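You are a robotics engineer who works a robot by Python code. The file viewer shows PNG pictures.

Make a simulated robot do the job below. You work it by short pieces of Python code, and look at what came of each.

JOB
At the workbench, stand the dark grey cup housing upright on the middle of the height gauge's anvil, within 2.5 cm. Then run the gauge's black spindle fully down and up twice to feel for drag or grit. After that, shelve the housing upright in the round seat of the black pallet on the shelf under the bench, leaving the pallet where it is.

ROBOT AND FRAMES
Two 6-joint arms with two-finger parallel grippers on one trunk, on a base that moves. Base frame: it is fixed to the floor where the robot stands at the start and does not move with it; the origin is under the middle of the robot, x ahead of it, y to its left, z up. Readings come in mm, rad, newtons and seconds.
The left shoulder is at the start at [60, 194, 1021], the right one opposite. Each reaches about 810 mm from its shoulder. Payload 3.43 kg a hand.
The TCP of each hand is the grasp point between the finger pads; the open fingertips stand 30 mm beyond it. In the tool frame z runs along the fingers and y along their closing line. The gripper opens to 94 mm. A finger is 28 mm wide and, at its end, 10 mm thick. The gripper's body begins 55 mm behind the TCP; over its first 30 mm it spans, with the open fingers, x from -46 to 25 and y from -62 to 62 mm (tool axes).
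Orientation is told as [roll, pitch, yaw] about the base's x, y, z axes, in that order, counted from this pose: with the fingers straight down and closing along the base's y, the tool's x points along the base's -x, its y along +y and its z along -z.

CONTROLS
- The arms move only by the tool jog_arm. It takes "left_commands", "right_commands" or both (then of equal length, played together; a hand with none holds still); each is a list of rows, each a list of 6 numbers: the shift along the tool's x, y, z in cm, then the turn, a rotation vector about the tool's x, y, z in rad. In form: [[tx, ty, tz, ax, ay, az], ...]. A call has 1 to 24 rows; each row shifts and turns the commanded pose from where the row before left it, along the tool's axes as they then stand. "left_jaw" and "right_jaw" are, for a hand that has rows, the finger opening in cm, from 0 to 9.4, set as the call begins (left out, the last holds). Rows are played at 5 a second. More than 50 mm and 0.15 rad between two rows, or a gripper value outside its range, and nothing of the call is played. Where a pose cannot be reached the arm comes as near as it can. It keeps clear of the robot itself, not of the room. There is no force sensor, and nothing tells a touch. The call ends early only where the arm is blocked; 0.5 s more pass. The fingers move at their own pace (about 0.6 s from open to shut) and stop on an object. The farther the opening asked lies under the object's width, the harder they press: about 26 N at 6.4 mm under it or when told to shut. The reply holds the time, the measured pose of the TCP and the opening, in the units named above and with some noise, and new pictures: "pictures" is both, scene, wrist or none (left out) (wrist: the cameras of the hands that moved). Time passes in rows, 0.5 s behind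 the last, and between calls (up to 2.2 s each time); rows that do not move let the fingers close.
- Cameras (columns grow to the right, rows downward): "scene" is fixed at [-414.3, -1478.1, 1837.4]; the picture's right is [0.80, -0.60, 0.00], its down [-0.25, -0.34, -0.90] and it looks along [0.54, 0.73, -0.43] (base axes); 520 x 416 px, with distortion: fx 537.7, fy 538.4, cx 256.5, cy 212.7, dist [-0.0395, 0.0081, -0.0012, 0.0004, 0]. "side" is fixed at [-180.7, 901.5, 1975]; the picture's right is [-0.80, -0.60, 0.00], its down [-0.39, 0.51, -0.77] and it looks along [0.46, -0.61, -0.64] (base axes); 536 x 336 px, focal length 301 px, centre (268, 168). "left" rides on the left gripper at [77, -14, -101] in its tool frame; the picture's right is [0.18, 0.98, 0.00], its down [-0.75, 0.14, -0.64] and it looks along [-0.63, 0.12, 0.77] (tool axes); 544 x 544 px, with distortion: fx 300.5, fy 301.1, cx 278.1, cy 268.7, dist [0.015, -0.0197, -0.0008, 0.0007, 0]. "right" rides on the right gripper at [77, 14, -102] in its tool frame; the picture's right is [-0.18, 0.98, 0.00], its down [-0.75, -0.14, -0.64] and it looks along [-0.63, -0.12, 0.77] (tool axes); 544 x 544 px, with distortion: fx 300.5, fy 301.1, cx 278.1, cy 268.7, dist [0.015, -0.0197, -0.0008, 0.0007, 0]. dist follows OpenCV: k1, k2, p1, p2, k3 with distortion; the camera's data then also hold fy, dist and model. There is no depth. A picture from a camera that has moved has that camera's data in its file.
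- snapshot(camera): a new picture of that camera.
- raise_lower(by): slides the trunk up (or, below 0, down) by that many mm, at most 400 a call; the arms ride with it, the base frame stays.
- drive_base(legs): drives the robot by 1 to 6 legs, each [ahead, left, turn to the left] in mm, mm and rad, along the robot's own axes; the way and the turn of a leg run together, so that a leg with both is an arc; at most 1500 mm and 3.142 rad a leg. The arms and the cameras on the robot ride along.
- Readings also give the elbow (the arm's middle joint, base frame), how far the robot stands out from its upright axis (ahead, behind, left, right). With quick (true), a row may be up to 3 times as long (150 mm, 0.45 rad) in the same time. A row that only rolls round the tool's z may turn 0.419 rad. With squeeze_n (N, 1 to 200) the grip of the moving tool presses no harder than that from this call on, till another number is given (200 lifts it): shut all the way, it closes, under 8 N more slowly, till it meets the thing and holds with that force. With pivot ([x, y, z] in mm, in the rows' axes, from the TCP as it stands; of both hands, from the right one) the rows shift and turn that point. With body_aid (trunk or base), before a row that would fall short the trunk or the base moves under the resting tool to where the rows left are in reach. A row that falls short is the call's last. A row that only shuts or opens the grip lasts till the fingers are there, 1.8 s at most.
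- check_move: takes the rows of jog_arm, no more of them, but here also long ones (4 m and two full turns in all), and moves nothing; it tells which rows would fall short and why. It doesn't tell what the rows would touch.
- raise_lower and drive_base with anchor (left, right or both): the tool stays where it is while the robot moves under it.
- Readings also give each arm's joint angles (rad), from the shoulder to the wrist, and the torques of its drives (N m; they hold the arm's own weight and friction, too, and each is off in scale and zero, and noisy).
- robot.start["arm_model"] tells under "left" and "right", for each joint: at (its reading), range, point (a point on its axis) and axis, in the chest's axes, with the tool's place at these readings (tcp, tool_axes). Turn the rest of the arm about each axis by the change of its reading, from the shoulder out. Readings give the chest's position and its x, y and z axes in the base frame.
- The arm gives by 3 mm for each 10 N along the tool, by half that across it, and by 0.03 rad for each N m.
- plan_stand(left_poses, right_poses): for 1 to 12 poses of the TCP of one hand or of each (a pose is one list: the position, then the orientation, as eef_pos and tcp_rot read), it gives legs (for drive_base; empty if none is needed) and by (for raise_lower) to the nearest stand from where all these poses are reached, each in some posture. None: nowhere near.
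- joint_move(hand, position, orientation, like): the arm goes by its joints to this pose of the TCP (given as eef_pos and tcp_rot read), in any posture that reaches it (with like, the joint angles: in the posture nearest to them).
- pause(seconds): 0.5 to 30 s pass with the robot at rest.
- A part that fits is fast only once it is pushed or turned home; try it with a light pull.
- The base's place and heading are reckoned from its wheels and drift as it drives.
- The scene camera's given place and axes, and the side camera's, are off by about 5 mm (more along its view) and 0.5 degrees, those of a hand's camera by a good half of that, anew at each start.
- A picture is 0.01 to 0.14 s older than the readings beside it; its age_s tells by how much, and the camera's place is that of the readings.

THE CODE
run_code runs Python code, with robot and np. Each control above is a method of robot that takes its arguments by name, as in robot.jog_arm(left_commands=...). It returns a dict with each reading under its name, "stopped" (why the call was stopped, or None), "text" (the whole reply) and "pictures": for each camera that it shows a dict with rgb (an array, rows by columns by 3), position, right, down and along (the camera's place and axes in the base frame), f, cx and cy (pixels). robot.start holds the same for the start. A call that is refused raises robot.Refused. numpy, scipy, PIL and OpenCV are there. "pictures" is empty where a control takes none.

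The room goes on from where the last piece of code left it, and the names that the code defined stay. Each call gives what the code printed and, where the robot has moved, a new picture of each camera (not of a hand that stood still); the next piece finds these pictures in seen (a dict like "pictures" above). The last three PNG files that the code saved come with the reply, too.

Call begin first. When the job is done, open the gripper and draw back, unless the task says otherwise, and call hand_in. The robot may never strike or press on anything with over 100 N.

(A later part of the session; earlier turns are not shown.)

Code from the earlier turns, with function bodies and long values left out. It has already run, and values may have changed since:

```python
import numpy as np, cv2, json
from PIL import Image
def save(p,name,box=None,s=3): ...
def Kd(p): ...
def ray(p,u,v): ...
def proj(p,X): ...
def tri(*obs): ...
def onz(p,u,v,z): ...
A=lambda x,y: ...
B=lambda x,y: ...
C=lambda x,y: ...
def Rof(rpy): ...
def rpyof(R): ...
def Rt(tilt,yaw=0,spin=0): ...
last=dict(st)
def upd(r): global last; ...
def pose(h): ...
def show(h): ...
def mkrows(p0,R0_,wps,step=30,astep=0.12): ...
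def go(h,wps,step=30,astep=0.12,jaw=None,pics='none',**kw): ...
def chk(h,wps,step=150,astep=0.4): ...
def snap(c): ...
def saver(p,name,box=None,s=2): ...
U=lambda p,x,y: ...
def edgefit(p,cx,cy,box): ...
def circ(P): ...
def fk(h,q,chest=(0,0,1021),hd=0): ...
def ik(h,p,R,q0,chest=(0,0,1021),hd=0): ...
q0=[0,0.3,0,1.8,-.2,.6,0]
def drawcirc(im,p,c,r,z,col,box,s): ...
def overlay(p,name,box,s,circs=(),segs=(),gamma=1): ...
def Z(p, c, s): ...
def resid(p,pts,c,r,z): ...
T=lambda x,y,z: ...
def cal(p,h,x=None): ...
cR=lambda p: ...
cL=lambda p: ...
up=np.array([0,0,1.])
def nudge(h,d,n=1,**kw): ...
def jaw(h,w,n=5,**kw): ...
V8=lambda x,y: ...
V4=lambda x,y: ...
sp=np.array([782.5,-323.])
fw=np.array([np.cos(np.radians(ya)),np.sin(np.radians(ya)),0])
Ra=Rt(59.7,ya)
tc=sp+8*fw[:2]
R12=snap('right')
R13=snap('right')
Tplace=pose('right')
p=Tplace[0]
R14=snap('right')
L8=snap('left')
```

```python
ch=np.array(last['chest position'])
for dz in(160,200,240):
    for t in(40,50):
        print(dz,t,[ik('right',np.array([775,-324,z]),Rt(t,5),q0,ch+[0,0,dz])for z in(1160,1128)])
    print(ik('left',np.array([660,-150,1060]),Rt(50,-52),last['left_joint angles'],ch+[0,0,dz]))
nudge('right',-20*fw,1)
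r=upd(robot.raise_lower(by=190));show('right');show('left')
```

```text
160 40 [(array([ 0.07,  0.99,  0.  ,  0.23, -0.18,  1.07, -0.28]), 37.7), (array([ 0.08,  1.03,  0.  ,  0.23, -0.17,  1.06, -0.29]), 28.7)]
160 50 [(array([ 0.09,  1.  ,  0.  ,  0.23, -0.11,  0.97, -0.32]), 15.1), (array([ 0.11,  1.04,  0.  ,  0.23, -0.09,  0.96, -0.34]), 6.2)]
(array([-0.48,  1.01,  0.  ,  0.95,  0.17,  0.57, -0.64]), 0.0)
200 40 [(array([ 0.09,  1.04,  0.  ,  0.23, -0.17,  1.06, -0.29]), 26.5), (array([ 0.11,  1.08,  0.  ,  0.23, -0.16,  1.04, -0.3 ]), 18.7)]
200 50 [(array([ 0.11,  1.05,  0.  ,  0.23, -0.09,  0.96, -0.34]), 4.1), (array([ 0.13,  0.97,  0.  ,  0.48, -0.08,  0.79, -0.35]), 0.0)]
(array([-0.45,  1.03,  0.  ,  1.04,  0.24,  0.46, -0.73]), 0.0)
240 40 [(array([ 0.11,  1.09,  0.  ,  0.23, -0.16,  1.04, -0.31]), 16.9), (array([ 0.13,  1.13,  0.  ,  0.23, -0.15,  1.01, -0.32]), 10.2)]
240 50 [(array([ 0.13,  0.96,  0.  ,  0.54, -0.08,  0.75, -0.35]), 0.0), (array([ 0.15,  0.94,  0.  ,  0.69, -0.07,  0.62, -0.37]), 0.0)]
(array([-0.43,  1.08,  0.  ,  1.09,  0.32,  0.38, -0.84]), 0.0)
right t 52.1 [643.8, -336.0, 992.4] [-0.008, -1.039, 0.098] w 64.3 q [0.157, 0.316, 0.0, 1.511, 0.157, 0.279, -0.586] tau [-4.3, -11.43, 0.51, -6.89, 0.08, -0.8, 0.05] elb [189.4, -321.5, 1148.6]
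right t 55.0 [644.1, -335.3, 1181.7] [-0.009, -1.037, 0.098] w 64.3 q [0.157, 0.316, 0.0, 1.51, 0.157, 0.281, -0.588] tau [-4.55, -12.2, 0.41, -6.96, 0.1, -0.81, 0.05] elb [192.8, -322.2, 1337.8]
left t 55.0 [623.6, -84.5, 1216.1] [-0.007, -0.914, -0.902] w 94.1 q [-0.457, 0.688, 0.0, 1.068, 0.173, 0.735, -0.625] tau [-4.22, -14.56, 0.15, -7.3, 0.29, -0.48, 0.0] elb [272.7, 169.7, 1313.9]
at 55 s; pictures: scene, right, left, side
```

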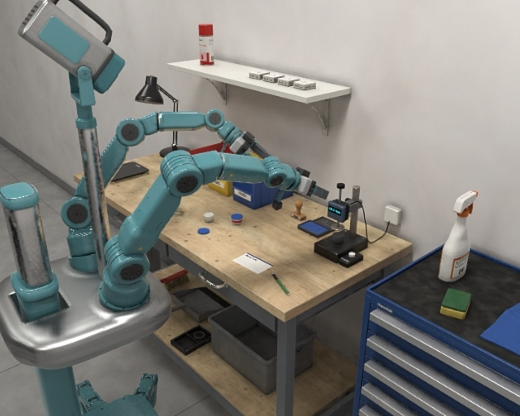

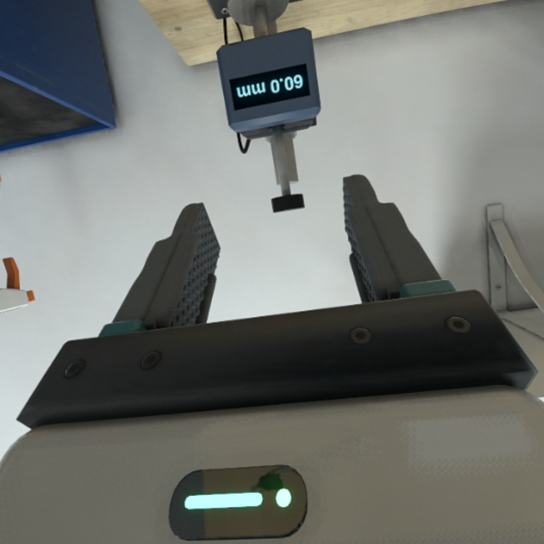

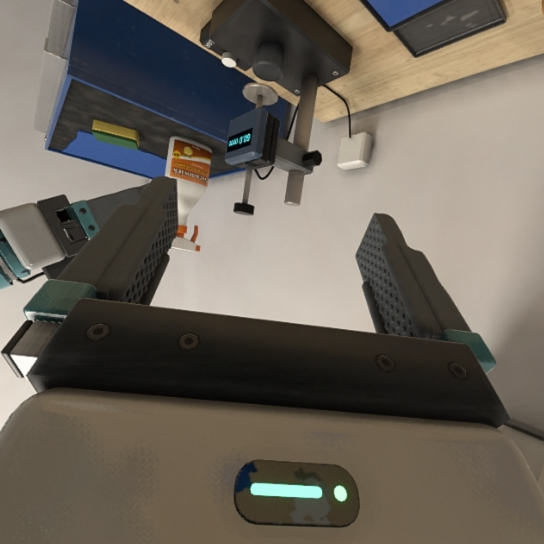

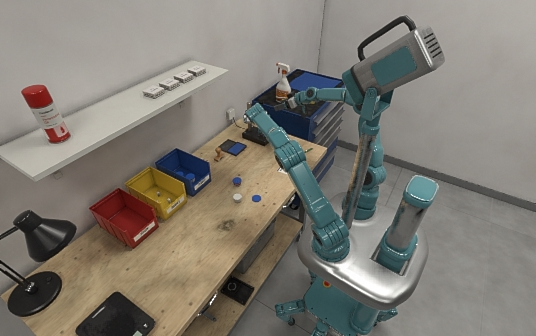

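```python
R15=seen['right'];L9=seen['left']
save(R15,'a.png',(248,160,328,230),12);save(L9,'b.png',(190,0,370,230),4.5)
ch=np.array(last['chest position']);print(ch)
print([ik('right',np.array([772,-324,z]),Rt(60,5),q0,ch)for z in(1160,1128)])
```

```text
[   3.8   -3.1 1069.8]
[(array([ 0.13,  0.81,  0.  ,  0.77,  0.02,  0.52, -0.42]), 0.0), (array([ 0.15,  0.8 ,  0.  ,  0.88,  0.07,  0.41, -0.48]), 0.0)]
at 55 s; pictures: a.png, b.png
```

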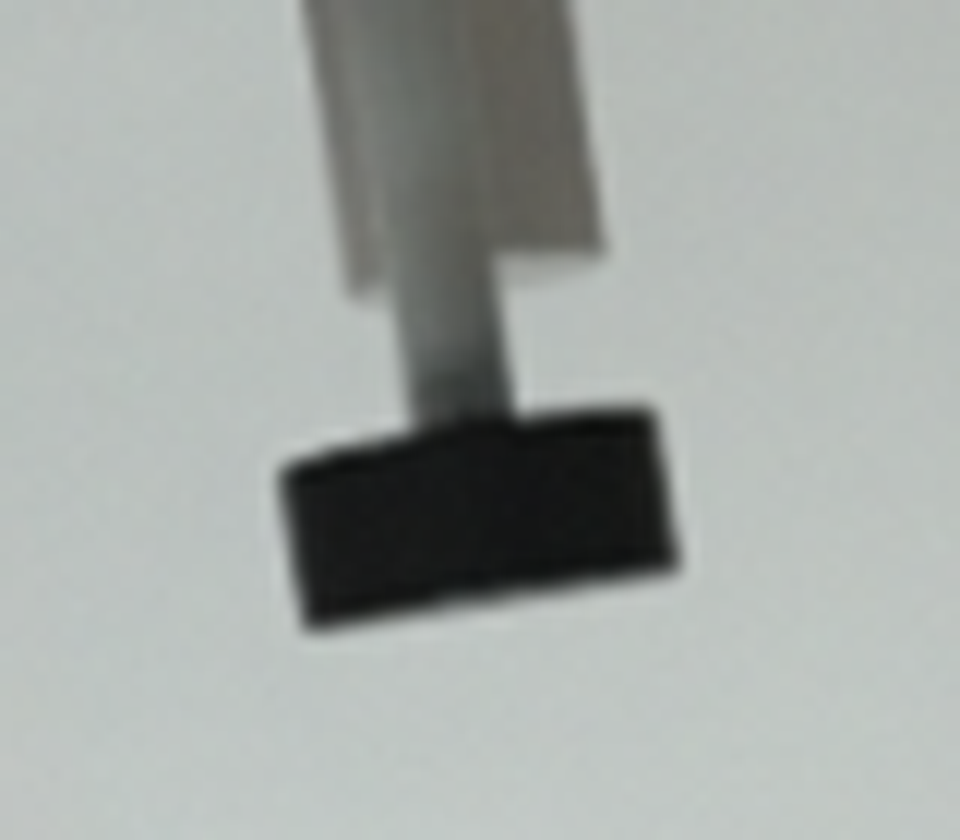

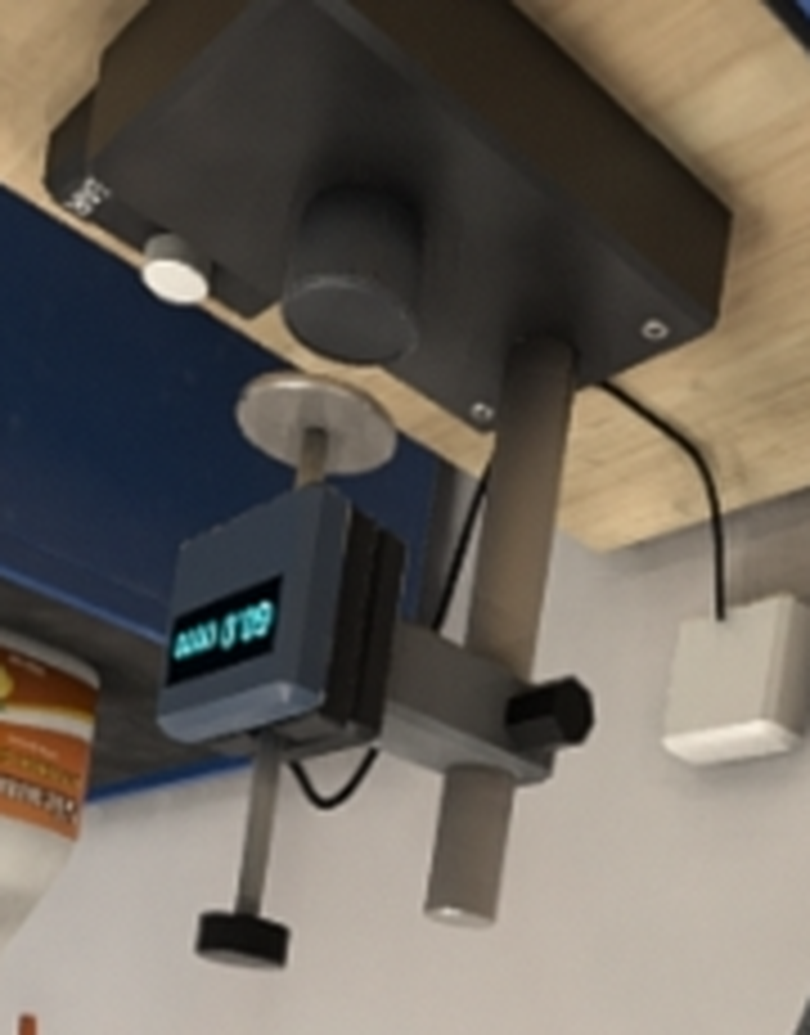

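```python
Va=lambda x,y:(cR(R15),248+(x+.5)/12-.5,160+(y+.5)/12-.5)
Vb=lambda x,y:(cL(L9),190+(x+.5)/4.5-.5,(y+.5)/4.5-.5)
kn=tri(Va(479,520),Vb(243,940));print('knob',kn,'top',tri(Va(493,598),Vb(241,959)),'L,R',tri(Va(292,547),Vb(243,940)),tri(Va(668,490),Vb(243,940)))
print('cup top',onz(*Vb(349,320),967.5),'foot',onz(*Vb(317,428),1003))
print('anvil',[onz(*Vb(*q),939.5) for q in[(103,178),(712,323),(483,432),(654,329),(482,411)]])
go('left',[((660,-150,1085),Rt(50,-48))],step=30)
L10=snap('left');saver(L10,'a.png',(150,60,390,330),4)
```

```text
knob (array([ 781.6, -322.1, 1154.9]), [0.9, 0.9]) top (array([ 781.8, -322. , 1160.5]), [0.8, 0.8]) L,R (array([ 791.5, -335.4, 1153.3]), [1.8, 1.8]) (array([ 772.4, -309.6, 1156.3]), [0.0, 0.0])
cup top [ 788.1 -322.4  967.5] foot [ 781.2 -321.2 1003. ]
anvil [array([ 730.5, -374.3,  939.5]), array([ 880.7, -259.8,  939.5]), array([ 889.9, -365. ,  939.5]), array([ 873.7, -276.8,  939.5]), array([ 879.5, -356.1,  939.5])]
left t 56.8 [660.5, -148.6, 1084.6] [0.007, -0.867, -0.846] w 94.1 q [-0.478, 0.983, 0.0, 1.014, 0.066, 0.503, -0.504] tau [-4.53, -17.69, 0.28, -6.65, 0.2, -0.63, -0.03] elb [318.0, 114.8, 1252.6]
at 57 s; pictures: scene, left, side, a.png
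```

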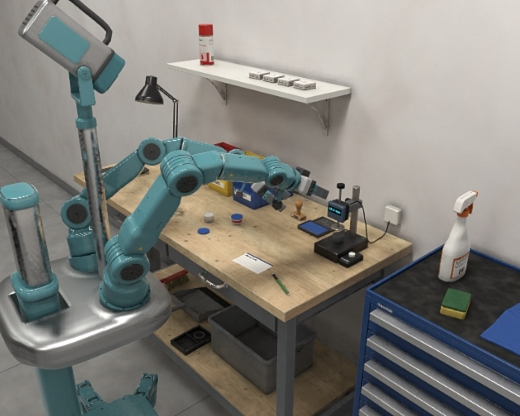

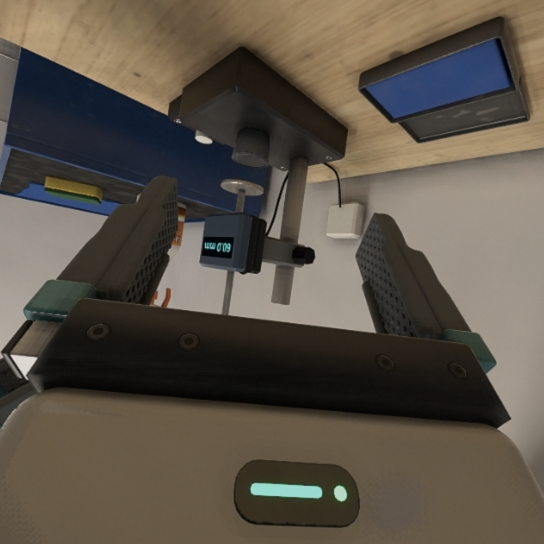

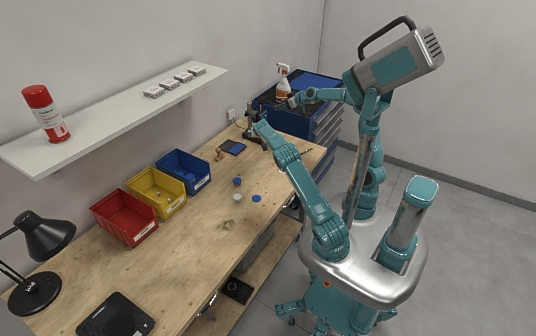

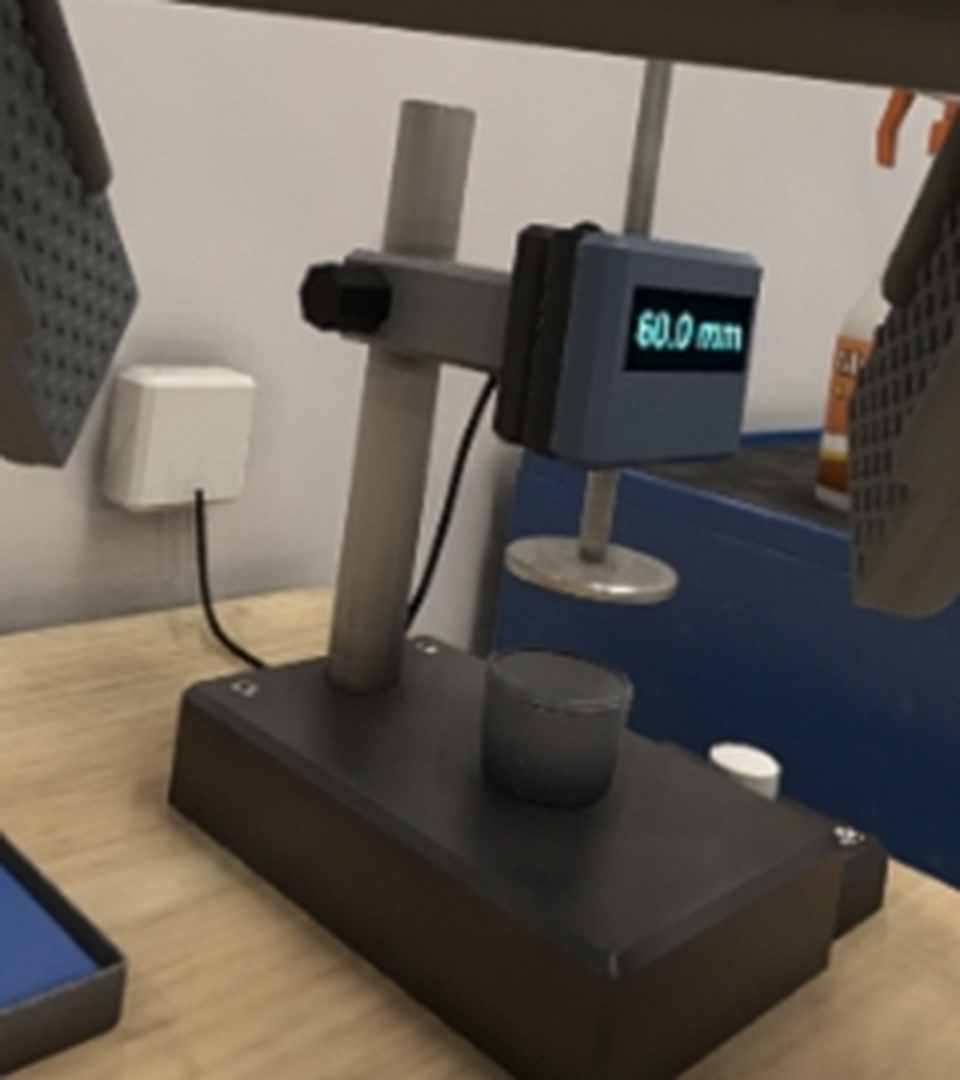

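```python
go('left',[((660,-150,1100),Rt(54,-48))],step=30)
Rk=Rt(60,5);K=np.array([781.7,-322.3,1155.])
Tk=K-14*Rk[:,2]+3*up
go('right',[(Tk-60*fw+5*up,Rk)],step=25,jaw=6.0)
go('right',[(Tk,Rk)],step=12)
upd(robot.pause(seconds=.5));show('right')
R16=snap('right');L11=snap('left')
p,R=pose('right')
overlay(cR(R16),'a.png',(170,130,400,330),4.5,[(K[:2],14,1149),(K[:2],14,1161)])
saver(L11,'b.png',(150,60,390,330),4)
```

```text
left t 57.4 [660.0, -151.8, 1100.6] [-0.001, -0.941, -0.833] w 94.1 q [-0.48, 0.942, 0.0, 1.075, 0.143, 0.415, -0.565] tau [-4.17, -16.48, 0.28, -7.32, 0.21, -0.55, -0.1] elb [312.6, 118.2, 1262.9]
right t 58.5 [712.0, -329.3, 1168.8] [0.005, -1.042, 0.082] w 60.5 q [0.129, 0.548, 0.0, 1.197, 0.054, 0.351, -0.466] tau [-4.85, -14.89, 0.36, -6.63, 0.27, -0.97, -0.02] elb [253.4, -313.2, 1298.9]
right t 60.0 [767.8, -323.2, 1166.0] [0.001, -1.054, 0.085] w 60.5 q [0.108, 0.792, 0.0, 0.784, 0.01, 0.51, -0.415] tau [-6.47, -15.85, 0.41, -7.03, 0.14, -0.93, 0.04] elb [309.5, -295.4, 1248.8]
right t 60.5 [767.8, -323.0, 1166.2] [0.0, -1.056, 0.087] w 60.5 q [0.108, 0.792, 0.0, 0.787, 0.01, 0.506, -0.415] tau [-6.1, -16.44, 0.46, -6.72, 0.26, -1.02, 0.0] elb [309.5, -295.4, 1248.8]
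at 60 s; pictures: scene, right, left, side, a.png, b.png
```

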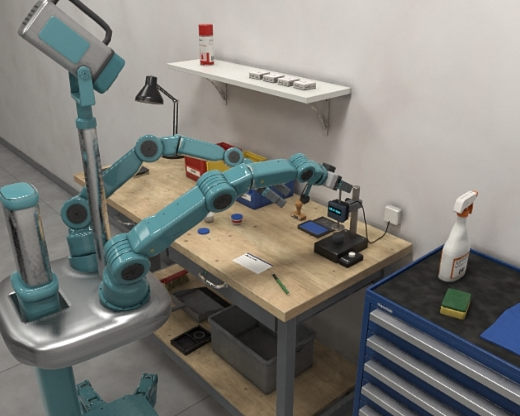

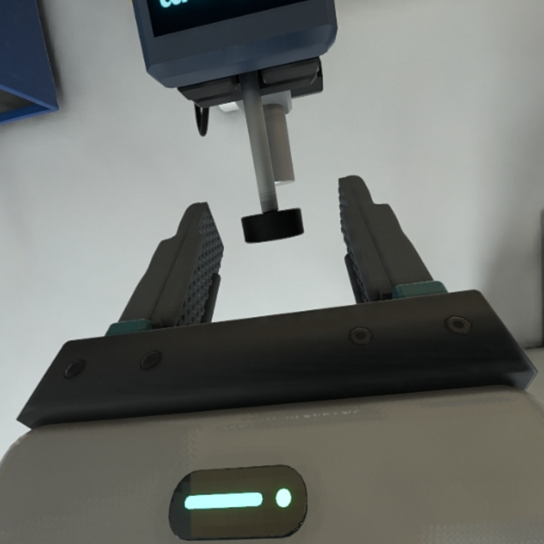

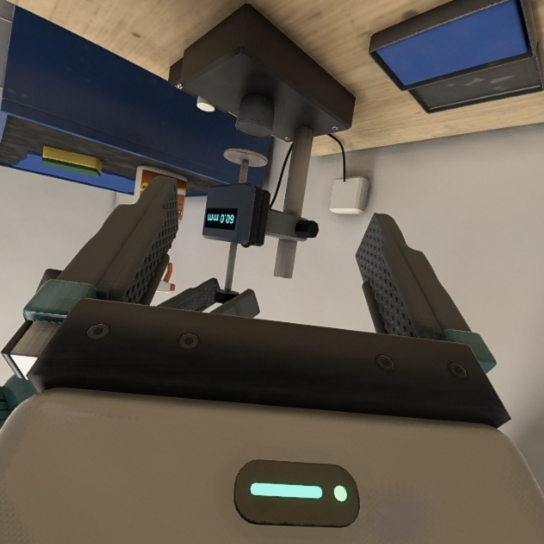

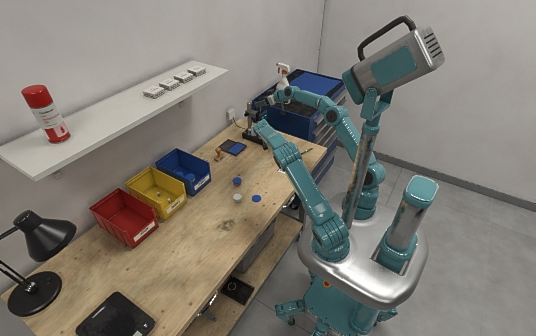

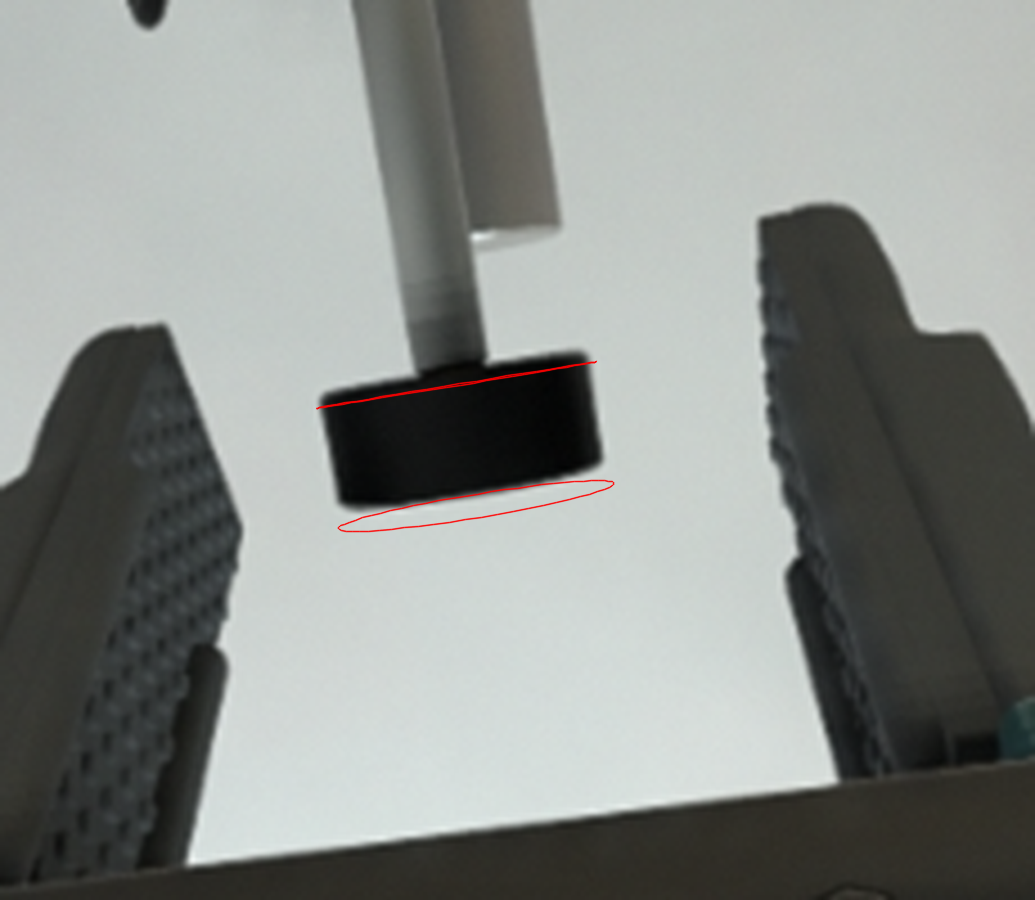

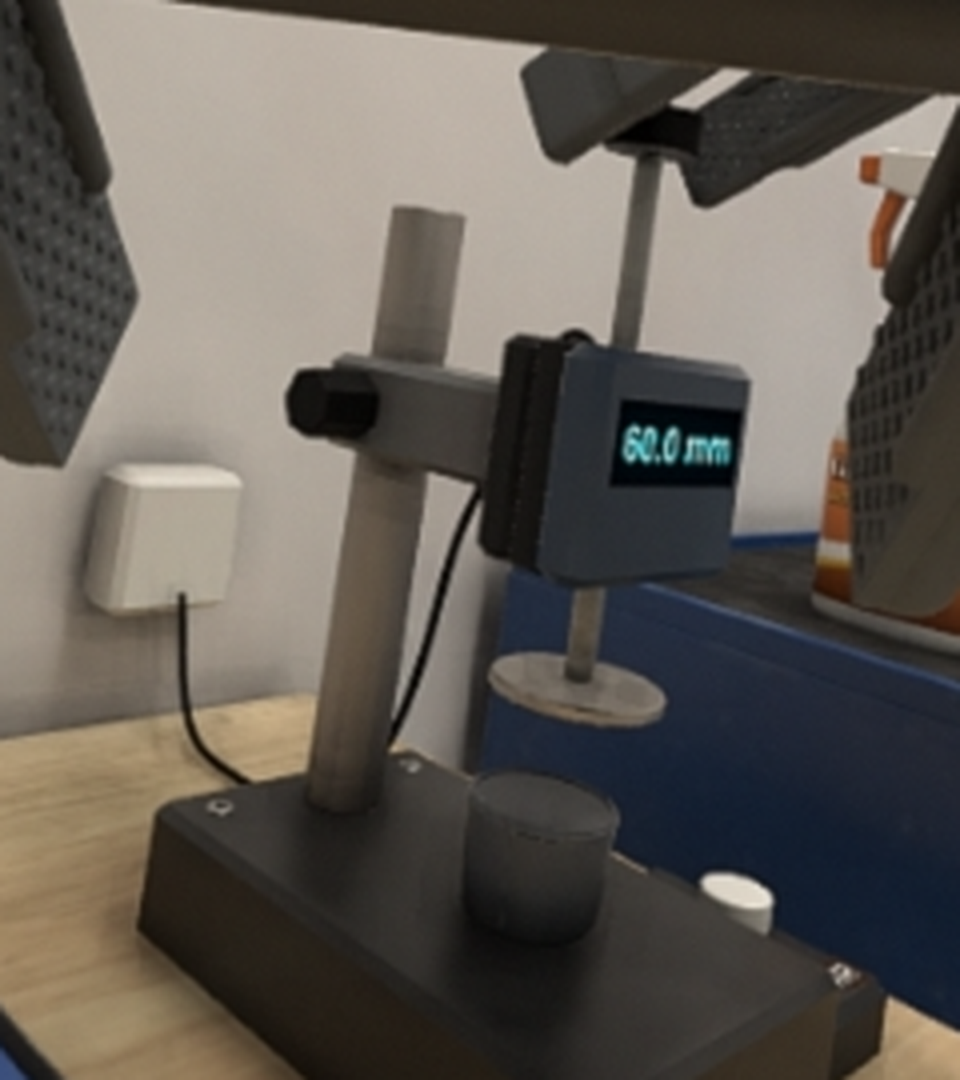

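```python
jaw('right',0,7,squeeze_n=16)
strip=[]
def disp(tag):
    upd(robot.pause(seconds=.5));show('right')
    p=snap('left');im=Image.fromarray(np.asarray(p['rgb']).astype(np.uint8)).crop((195,85,285,300)).resize((360,860),Image.LANCZOS).rotate(180)
    a=np.array(im);cv2.putText(a,tag,(5,25),0,.8,(255,255,0),2);strip.append(a)
    Image.fromarray(np.hstack(strip[-4:])).save('a.png')
disp('gripped')
nudge('right',(0,0,-10),3);disp('-10')
nudge('right',(0,0,-15),4);disp('-25')
```

```text
right t 63.2 [767.3, -323.8, 1166.5] [-0.004, -1.058, 0.084] w 27.4 q [0.11, 0.792, 0.0, 0.787, 0.012, 0.504, -0.417] tau [-7.83, -15.41, 0.37, -5.76, 0.35, -0.68, 0.09] elb [309.5, -295.4, 1248.8]
right t 63.7 [767.3, -323.8, 1166.5] [-0.004, -1.058, 0.084] w 27.4 q [0.11, 0.792, 0.0, 0.787, 0.012, 0.504, -0.417] tau [-7.88, -15.38, 0.4, -6.01, 0.37, -0.66, 0.07] elb [309.5, -295.4, 1248.8]
right t 64.6 [767.7, -324.5, 1157.4] [-0.004, -1.058, 0.084] w 27.4 q [0.115, 0.792, 0.0, 0.817, 0.024, 0.473, -0.431] tau [-7.15, -14.82, 0.37, -6.39, 0.48, -0.59, 0.0] elb [311.1, -294.7, 1244.6]
right t 65.1 [767.7, -324.5, 1157.0] [-0.003, -1.055, 0.087] w 27.4 q [0.115, 0.791, 0.0, 0.819, 0.021, 0.475, -0.428] tau [-7.26, -14.67, 0.4, -6.13, 0.27, -0.85, 0.1] elb [311.1, -294.7, 1244.6]
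right t 66.3 [767.9, -323.9, 1142.3] [-0.004, -1.057, 0.086] w 27.4 q [0.126, 0.787, 0.0, 0.878, 0.045, 0.417, -0.456] tau [-7.51, -14.63, 0.5, -5.16, 0.4, -0.44, 0.05] elb [311.3, -297.4, 1247.9]
right t 66.9 [767.9, -323.9, 1141.8] [-0.004, -1.057, 0.086] w 27.4 q [0.126, 0.789, 0.0, 0.878, 0.044, 0.419, -0.454] tau [-7.58, -14.48, 0.33, -5.56, 0.3, -0.32, 0.12] elb [311.3, -297.4, 1247.9]
at 67 s; pictures: scene, right, side, a.png
```

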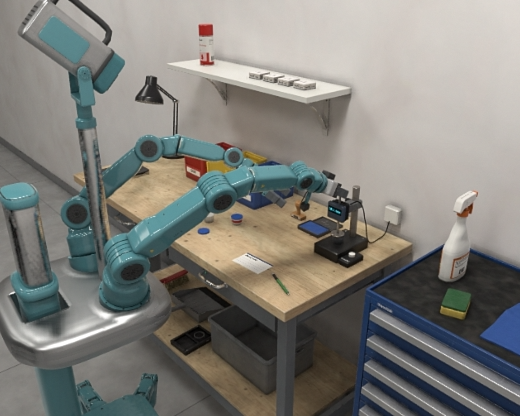

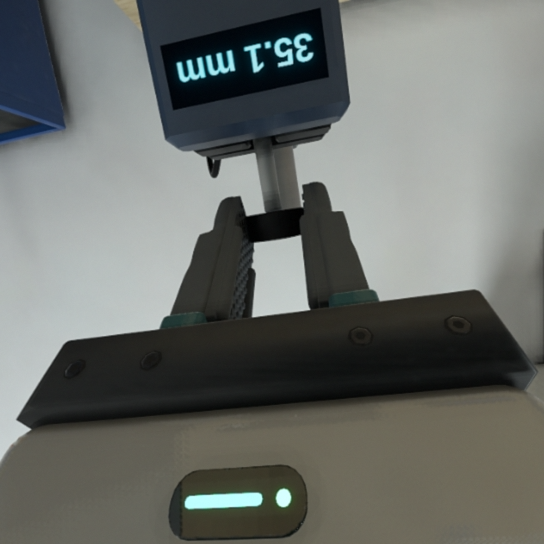

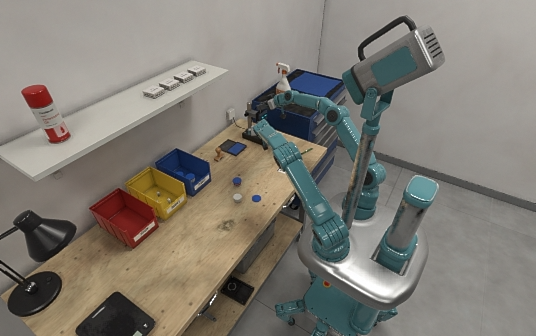

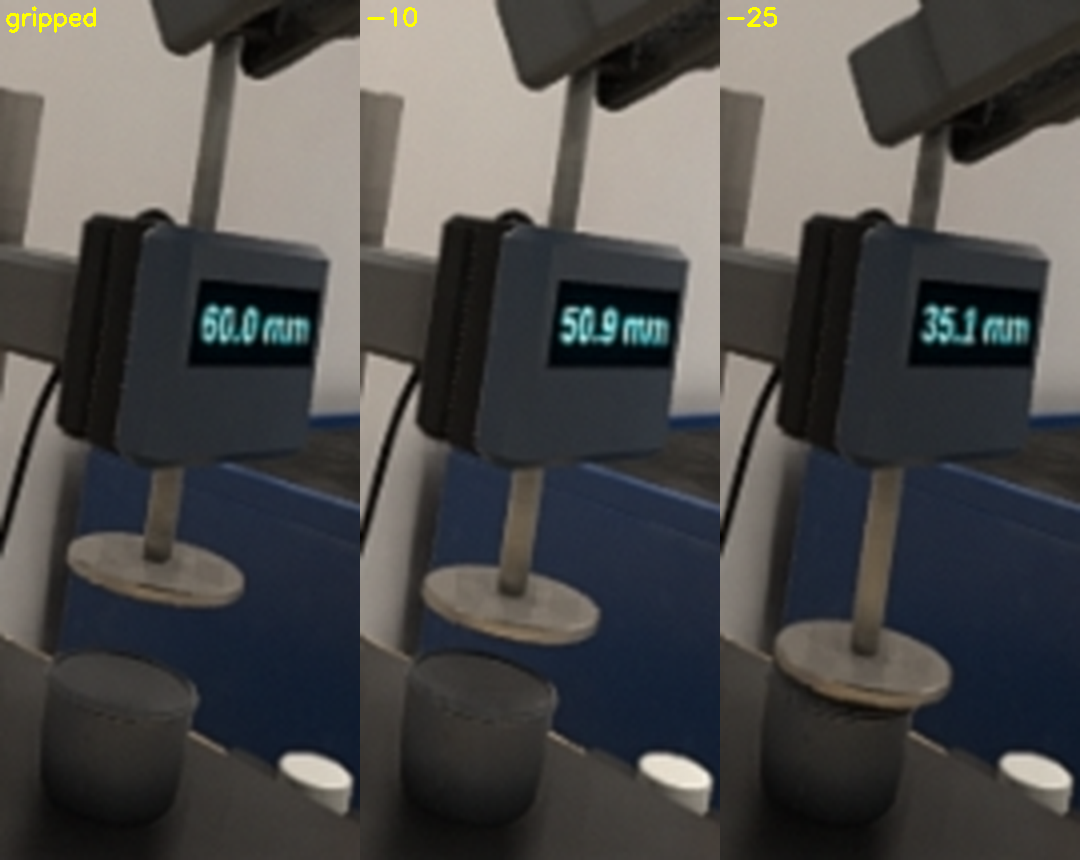

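```python
nudge('right',(0,0,-4),2);disp('-29')
nudge('right',(0,0,-2.5),1);disp('-31.5')
nudge('right',(0,0,-1.5),1);disp('-33')
nudge('right',(0,0,-1.5),1);disp('-34.5')
```

```text
right t 67.6 [767.6, -325.3, 1137.5] [-0.002, -1.057, 0.086] w 27.4 q [0.127, 0.789, 0.0, 0.888, 0.051, 0.407, -0.463] tau [-7.51, -15.12, 0.4, -5.33, 0.53, -0.36, -0.07] elb [306.8, -299.4, 1248.0]
right t 68.1 [767.6, -325.3, 1137.5] [-0.002, -1.057, 0.086] w 27.4 q [0.127, 0.789, 0.0, 0.888, 0.051, 0.405, -0.461] tau [-7.44, -14.65, 0.44, -5.65, 0.53, -0.31, -0.08] elb [310.2, -298.9, 1248.3]
right t 68.6 [768.3, -323.8, 1137.6] [-0.002, -1.06, 0.086] w 27.4 q [0.129, 0.789, 0.0, 0.895, 0.056, 0.398, -0.466] tau [-6.7, -12.95, 0.36, -4.58, 0.36, 0.09, -0.02] elb [309.3, -299.9, 1247.5]
right t 69.1 [768.3, -323.8, 1137.6] [-0.004, -1.06, 0.086] w 27.4 q [0.129, 0.789, 0.0, 0.895, 0.056, 0.398, -0.468] tau [-6.85, -13.27, 0.45, -4.29, 0.26, 0.11, 0.02] elb [309.3, -299.9, 1247.5]
right t 69.4 [768.3, -323.8, 1137.6] [-0.004, -1.062, 0.086] w 27.4 q [0.129, 0.787, 0.0, 0.897, 0.058, 0.396, -0.469] tau [-6.34, -12.53, 0.36, -3.6, 0.32, 0.27, -0.05] elb [309.3, -299.9, 1247.5]
right t 69.9 [768.3, -323.8, 1137.5] [-0.004, -1.06, 0.086] w 27.4 q [0.129, 0.787, 0.0, 0.899, 0.061, 0.393, -0.471] tau [-6.44, -12.57, 0.47, -3.29, 0.06, 0.39, 0.09] elb [309.3, -299.9, 1247.5]
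right t 70.2 [768.3, -323.8, 1137.5] [-0.004, -1.06, 0.086] w 27.4 q [0.129, 0.787, 0.0, 0.901, 0.061, 0.391, -0.473] tau [-5.89, -11.64, 0.42, -2.86, 0.21, 0.65, -0.02] elb [309.3, -299.9, 1247.5]
right t 70.7 [768.3, -323.8, 1137.4] [-0.005, -1.064, 0.088] w 27.4 q [0.129, 0.787, 0.0, 0.902, 0.063, 0.387, -0.475] tau [-5.88, -11.58, 0.47, -2.77, 0.08, 0.84, 0.07] elb [307.9, -295.5, 1248.4]
at 71 s; pictures: scene, right, side, a.png
```

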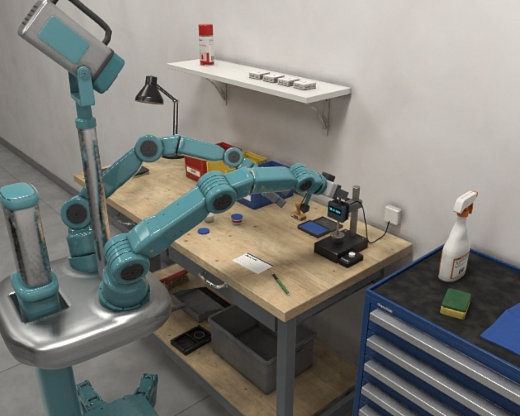

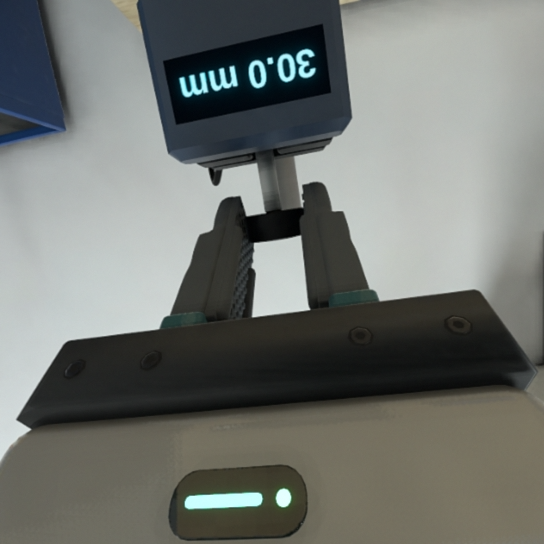

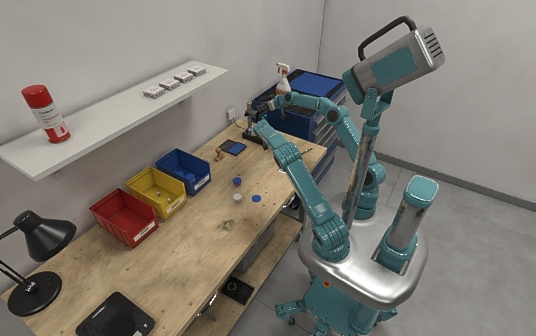

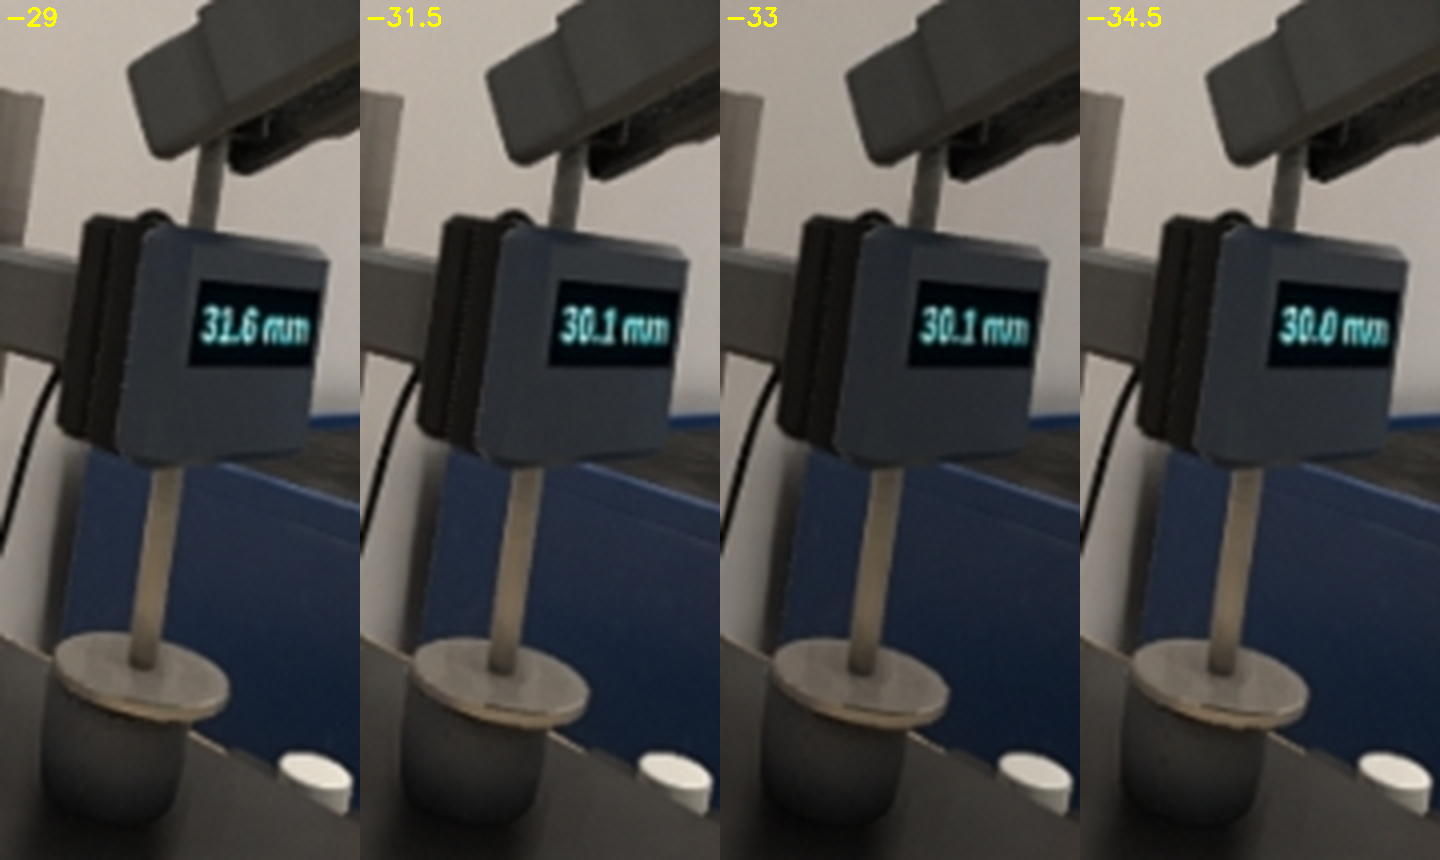

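```python
nudge('right',(0,0,14.5),4);disp('-20')
nudge('right',(0,0,10),3);disp('-10')
nudge('right',(0,0,10),3);disp('0')
nudge('right',(0,0,1),1);disp('+1')
```

```text
right t 71.9 [767.4, -323.9, 1148.2] [-0.004, -1.055, 0.086] w 27.4 q [0.12, 0.787, 0.0, 0.859, 0.031, 0.436, -0.44] tau [-7.97, -14.25, 0.38, -5.81, 0.52, -0.31, -0.06] elb [309.8, -296.7, 1248.0]
right t 72.4 [767.4, -323.9, 1148.1] [-0.003, -1.057, 0.088] w 27.4 q [0.12, 0.787, 0.0, 0.86, 0.033, 0.436, -0.443] tau [-7.86, -15.09, 0.46, -5.35, 0.32, -0.49, 0.1] elb [309.8, -296.7, 1248.0]
right t 73.4 [767.6, -323.6, 1157.7] [-0.003, -1.056, 0.086] w 27.4 q [0.115, 0.789, 0.0, 0.822, 0.017, 0.473, -0.424] tau [-8.28, -14.34, 0.42, -5.67, 0.48, -0.48, 0.07] elb [308.9, -295.4, 1246.6]
right t 73.9 [767.6, -323.6, 1157.5] [-0.003, -1.056, 0.086] w 27.4 q [0.115, 0.789, 0.0, 0.824, 0.019, 0.471, -0.426] tau [-8.16, -15.08, 0.38, -5.66, 0.67, -0.45, -0.06] elb [309.4, -297.4, 1246.5]
right t 74.7 [768.6, -325.5, 1166.6] [-0.003, -1.054, 0.086] w 27.4 q [0.108, 0.792, 0.0, 0.785, 0.005, 0.508, -0.41] tau [-8.33, -15.31, 0.38, -5.56, 0.51, -0.84, 0.06] elb [312.0, -294.8, 1247.7]
right t 75.2 [768.6, -325.5, 1166.6] [-0.002, -1.056, 0.085] w 27.4 q [0.108, 0.792, 0.0, 0.785, 0.007, 0.506, -0.412] tau [-8.18, -15.36, 0.47, -6.0, 0.7, -0.54, -0.1] elb [312.0, -294.8, 1247.7]
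right t 75.6 [768.6, -325.5, 1166.6] [-0.002, -1.056, 0.085] w 27.4 q [0.108, 0.792, 0.0, 0.785, 0.005, 0.506, -0.412] tau [-8.4, -15.63, 0.32, -6.52, 0.61, -0.63, -0.02] elb [312.0, -294.8, 1247.7]
right t 76.1 [768.6, -325.5, 1166.6] [-0.003, -1.053, 0.087] w 27.4 q [0.108, 0.792, 0.0, 0.785, 0.005, 0.508, -0.41] tau [-8.51, -15.53, 0.34, -6.66, 0.54, -0.71, 0.05] elb [312.0, -294.8, 1247.7]
at 76 s; pictures: scene, right, side, a.png
```

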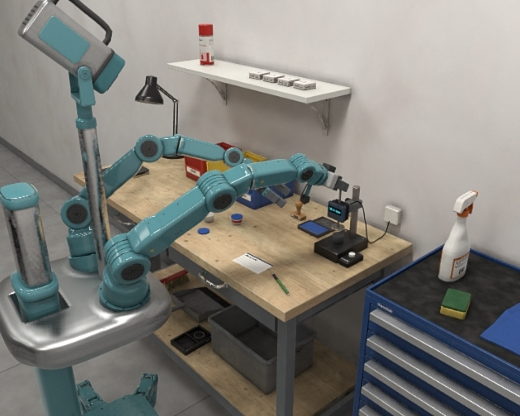

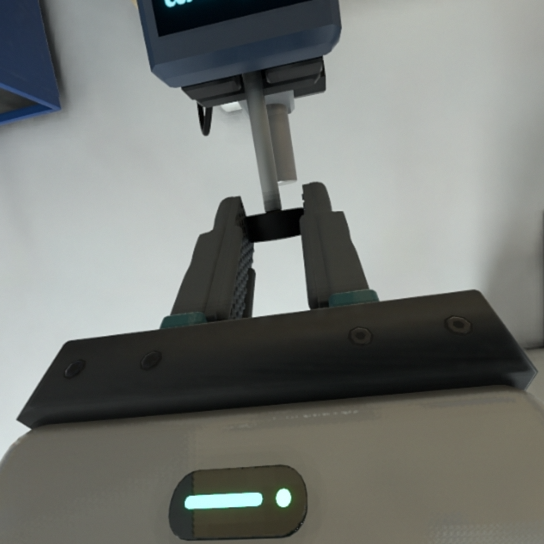

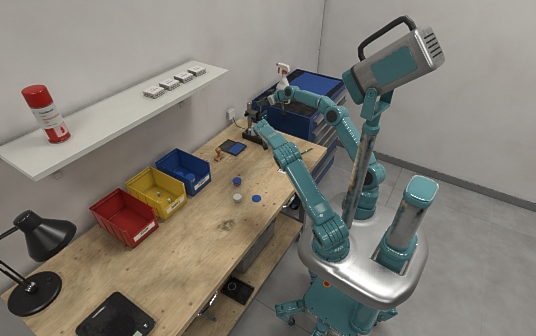

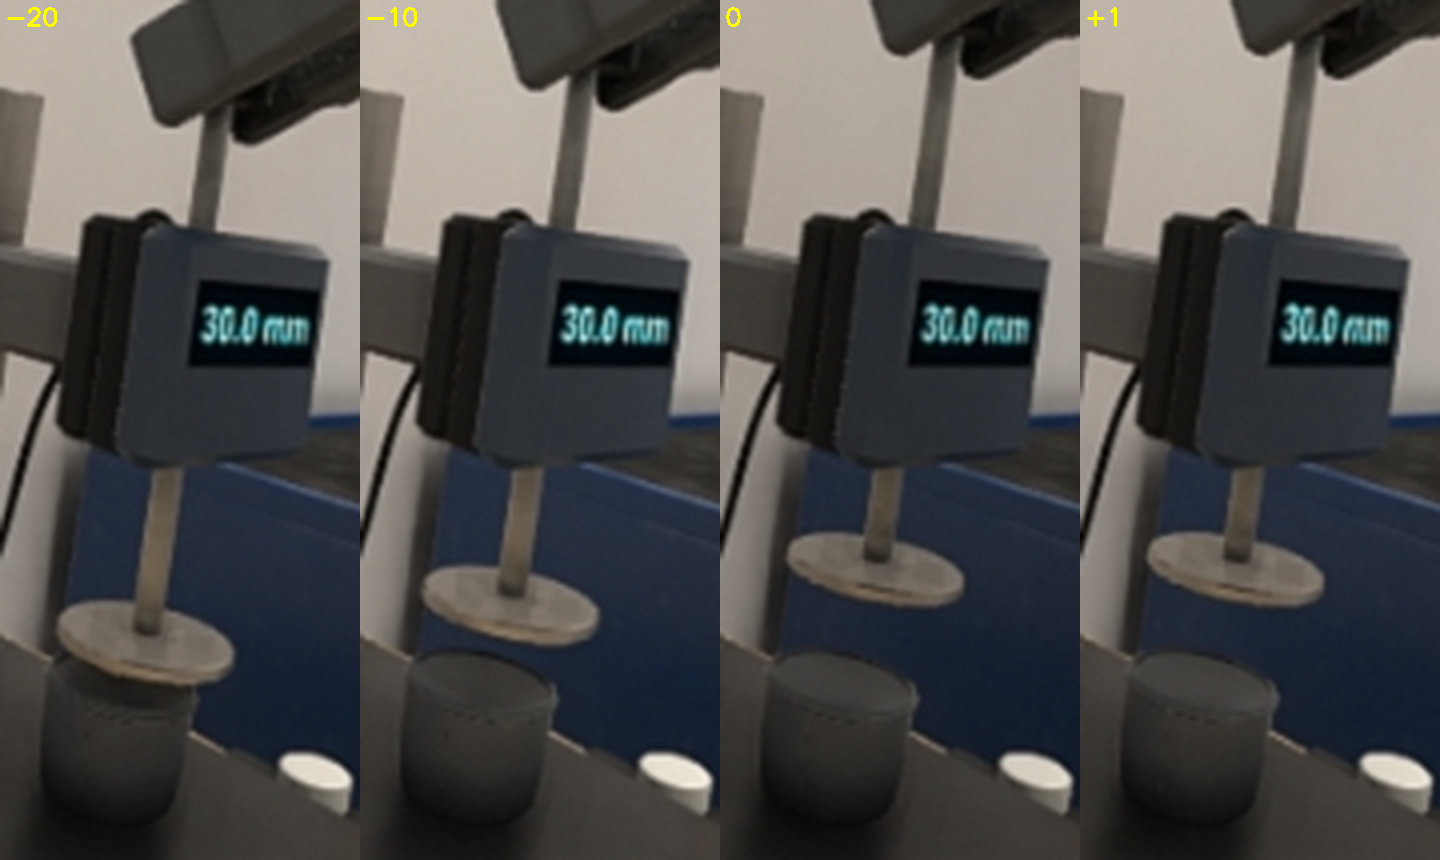

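```python
nudge('right',(0,0,-15),4);disp('-14')
nudge('right',(0,0,-14),4)
nudge('right',(0,0,-5.5),3);disp('-33.5')
nudge('right',(0,0,18.5),5);disp('-15')
nudge('right',(0,0,16),5);disp('+1')
```

```text
right t 77.3 [766.9, -324.5, 1154.2] [-0.005, -1.059, 0.087] w 27.4 q [0.117, 0.787, 0.0, 0.843, 0.026, 0.452, -0.435] tau [-8.29, -15.13, 0.33, -5.67, 0.57, -0.26, 0.01] elb [306.6, -297.6, 1248.4]
right t 77.8 [766.9, -324.5, 1154.3] [-0.004, -1.056, 0.086] w 27.4 q [0.117, 0.787, 0.0, 0.84, 0.024, 0.456, -0.433] tau [-8.24, -14.41, 0.35, -5.8, 0.62, -0.21, -0.03] elb [306.6, -297.6, 1248.4]
right t 78.9 [767.8, -324.1, 1139.6] [-0.002, -1.057, 0.085] w 27.4 q [0.127, 0.787, 0.0, 0.887, 0.049, 0.408, -0.459] tau [-7.59, -14.42, 0.43, -5.43, 0.48, -0.24, -0.02] elb [309.1, -298.0, 1248.0]
right t 79.7 [769.1, -324.6, 1137.0] [-0.004, -1.061, 0.085] w 27.4 q [0.129, 0.787, 0.0, 0.897, 0.058, 0.394, -0.469] tau [-6.37, -11.82, 0.41, -3.37, 0.32, 0.37, -0.04] elb [308.1, -300.0, 1246.9]
right t 80.2 [769.1, -324.6, 1137.0] [-0.004, -1.061, 0.085] w 27.4 q [0.129, 0.787, 0.0, 0.899, 0.059, 0.393, -0.471] tau [-6.43, -12.41, 0.43, -3.05, 0.1, 0.44, 0.08] elb [308.1, -300.0, 1246.9]
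right t 81.5 [767.9, -325.3, 1151.4] [-0.002, -1.054, 0.086] w 27.4 q [0.119, 0.791, 0.0, 0.838, 0.023, 0.456, -0.431] tau [-7.72, -15.26, 0.51, -5.71, 0.4, -0.82, 0.05] elb [309.7, -298.5, 1245.3]
right t 82.0 [767.9, -325.3, 1151.5] [-0.003, -1.056, 0.086] w 27.4 q [0.119, 0.791, 0.0, 0.84, 0.024, 0.456, -0.433] tau [-7.4, -14.88, 0.5, -5.95, 0.56, -0.72, -0.09] elb [309.7, -298.5, 1245.3]
right t 83.2 [766.8, -324.3, 1166.9] [-0.001, -1.051, 0.085] w 27.4 q [0.108, 0.794, 0.0, 0.78, 0.003, 0.513, -0.408] tau [-8.3, -16.09, 0.31, -7.08, 0.49, -1.3, 0.03] elb [311.6, -294.8, 1249.3]
right t 83.7 [766.9, -324.3, 1166.9] [-0.001, -1.049, 0.085] w 27.4 q [0.108, 0.796, 0.0, 0.775, 0.003, 0.517, -0.408] tau [-8.4, -16.12, 0.4, -7.54, 0.48, -1.26, 0.05] elb [312.3, -296.9, 1244.4]
at 84 s; pictures: scene, side, a.png
```

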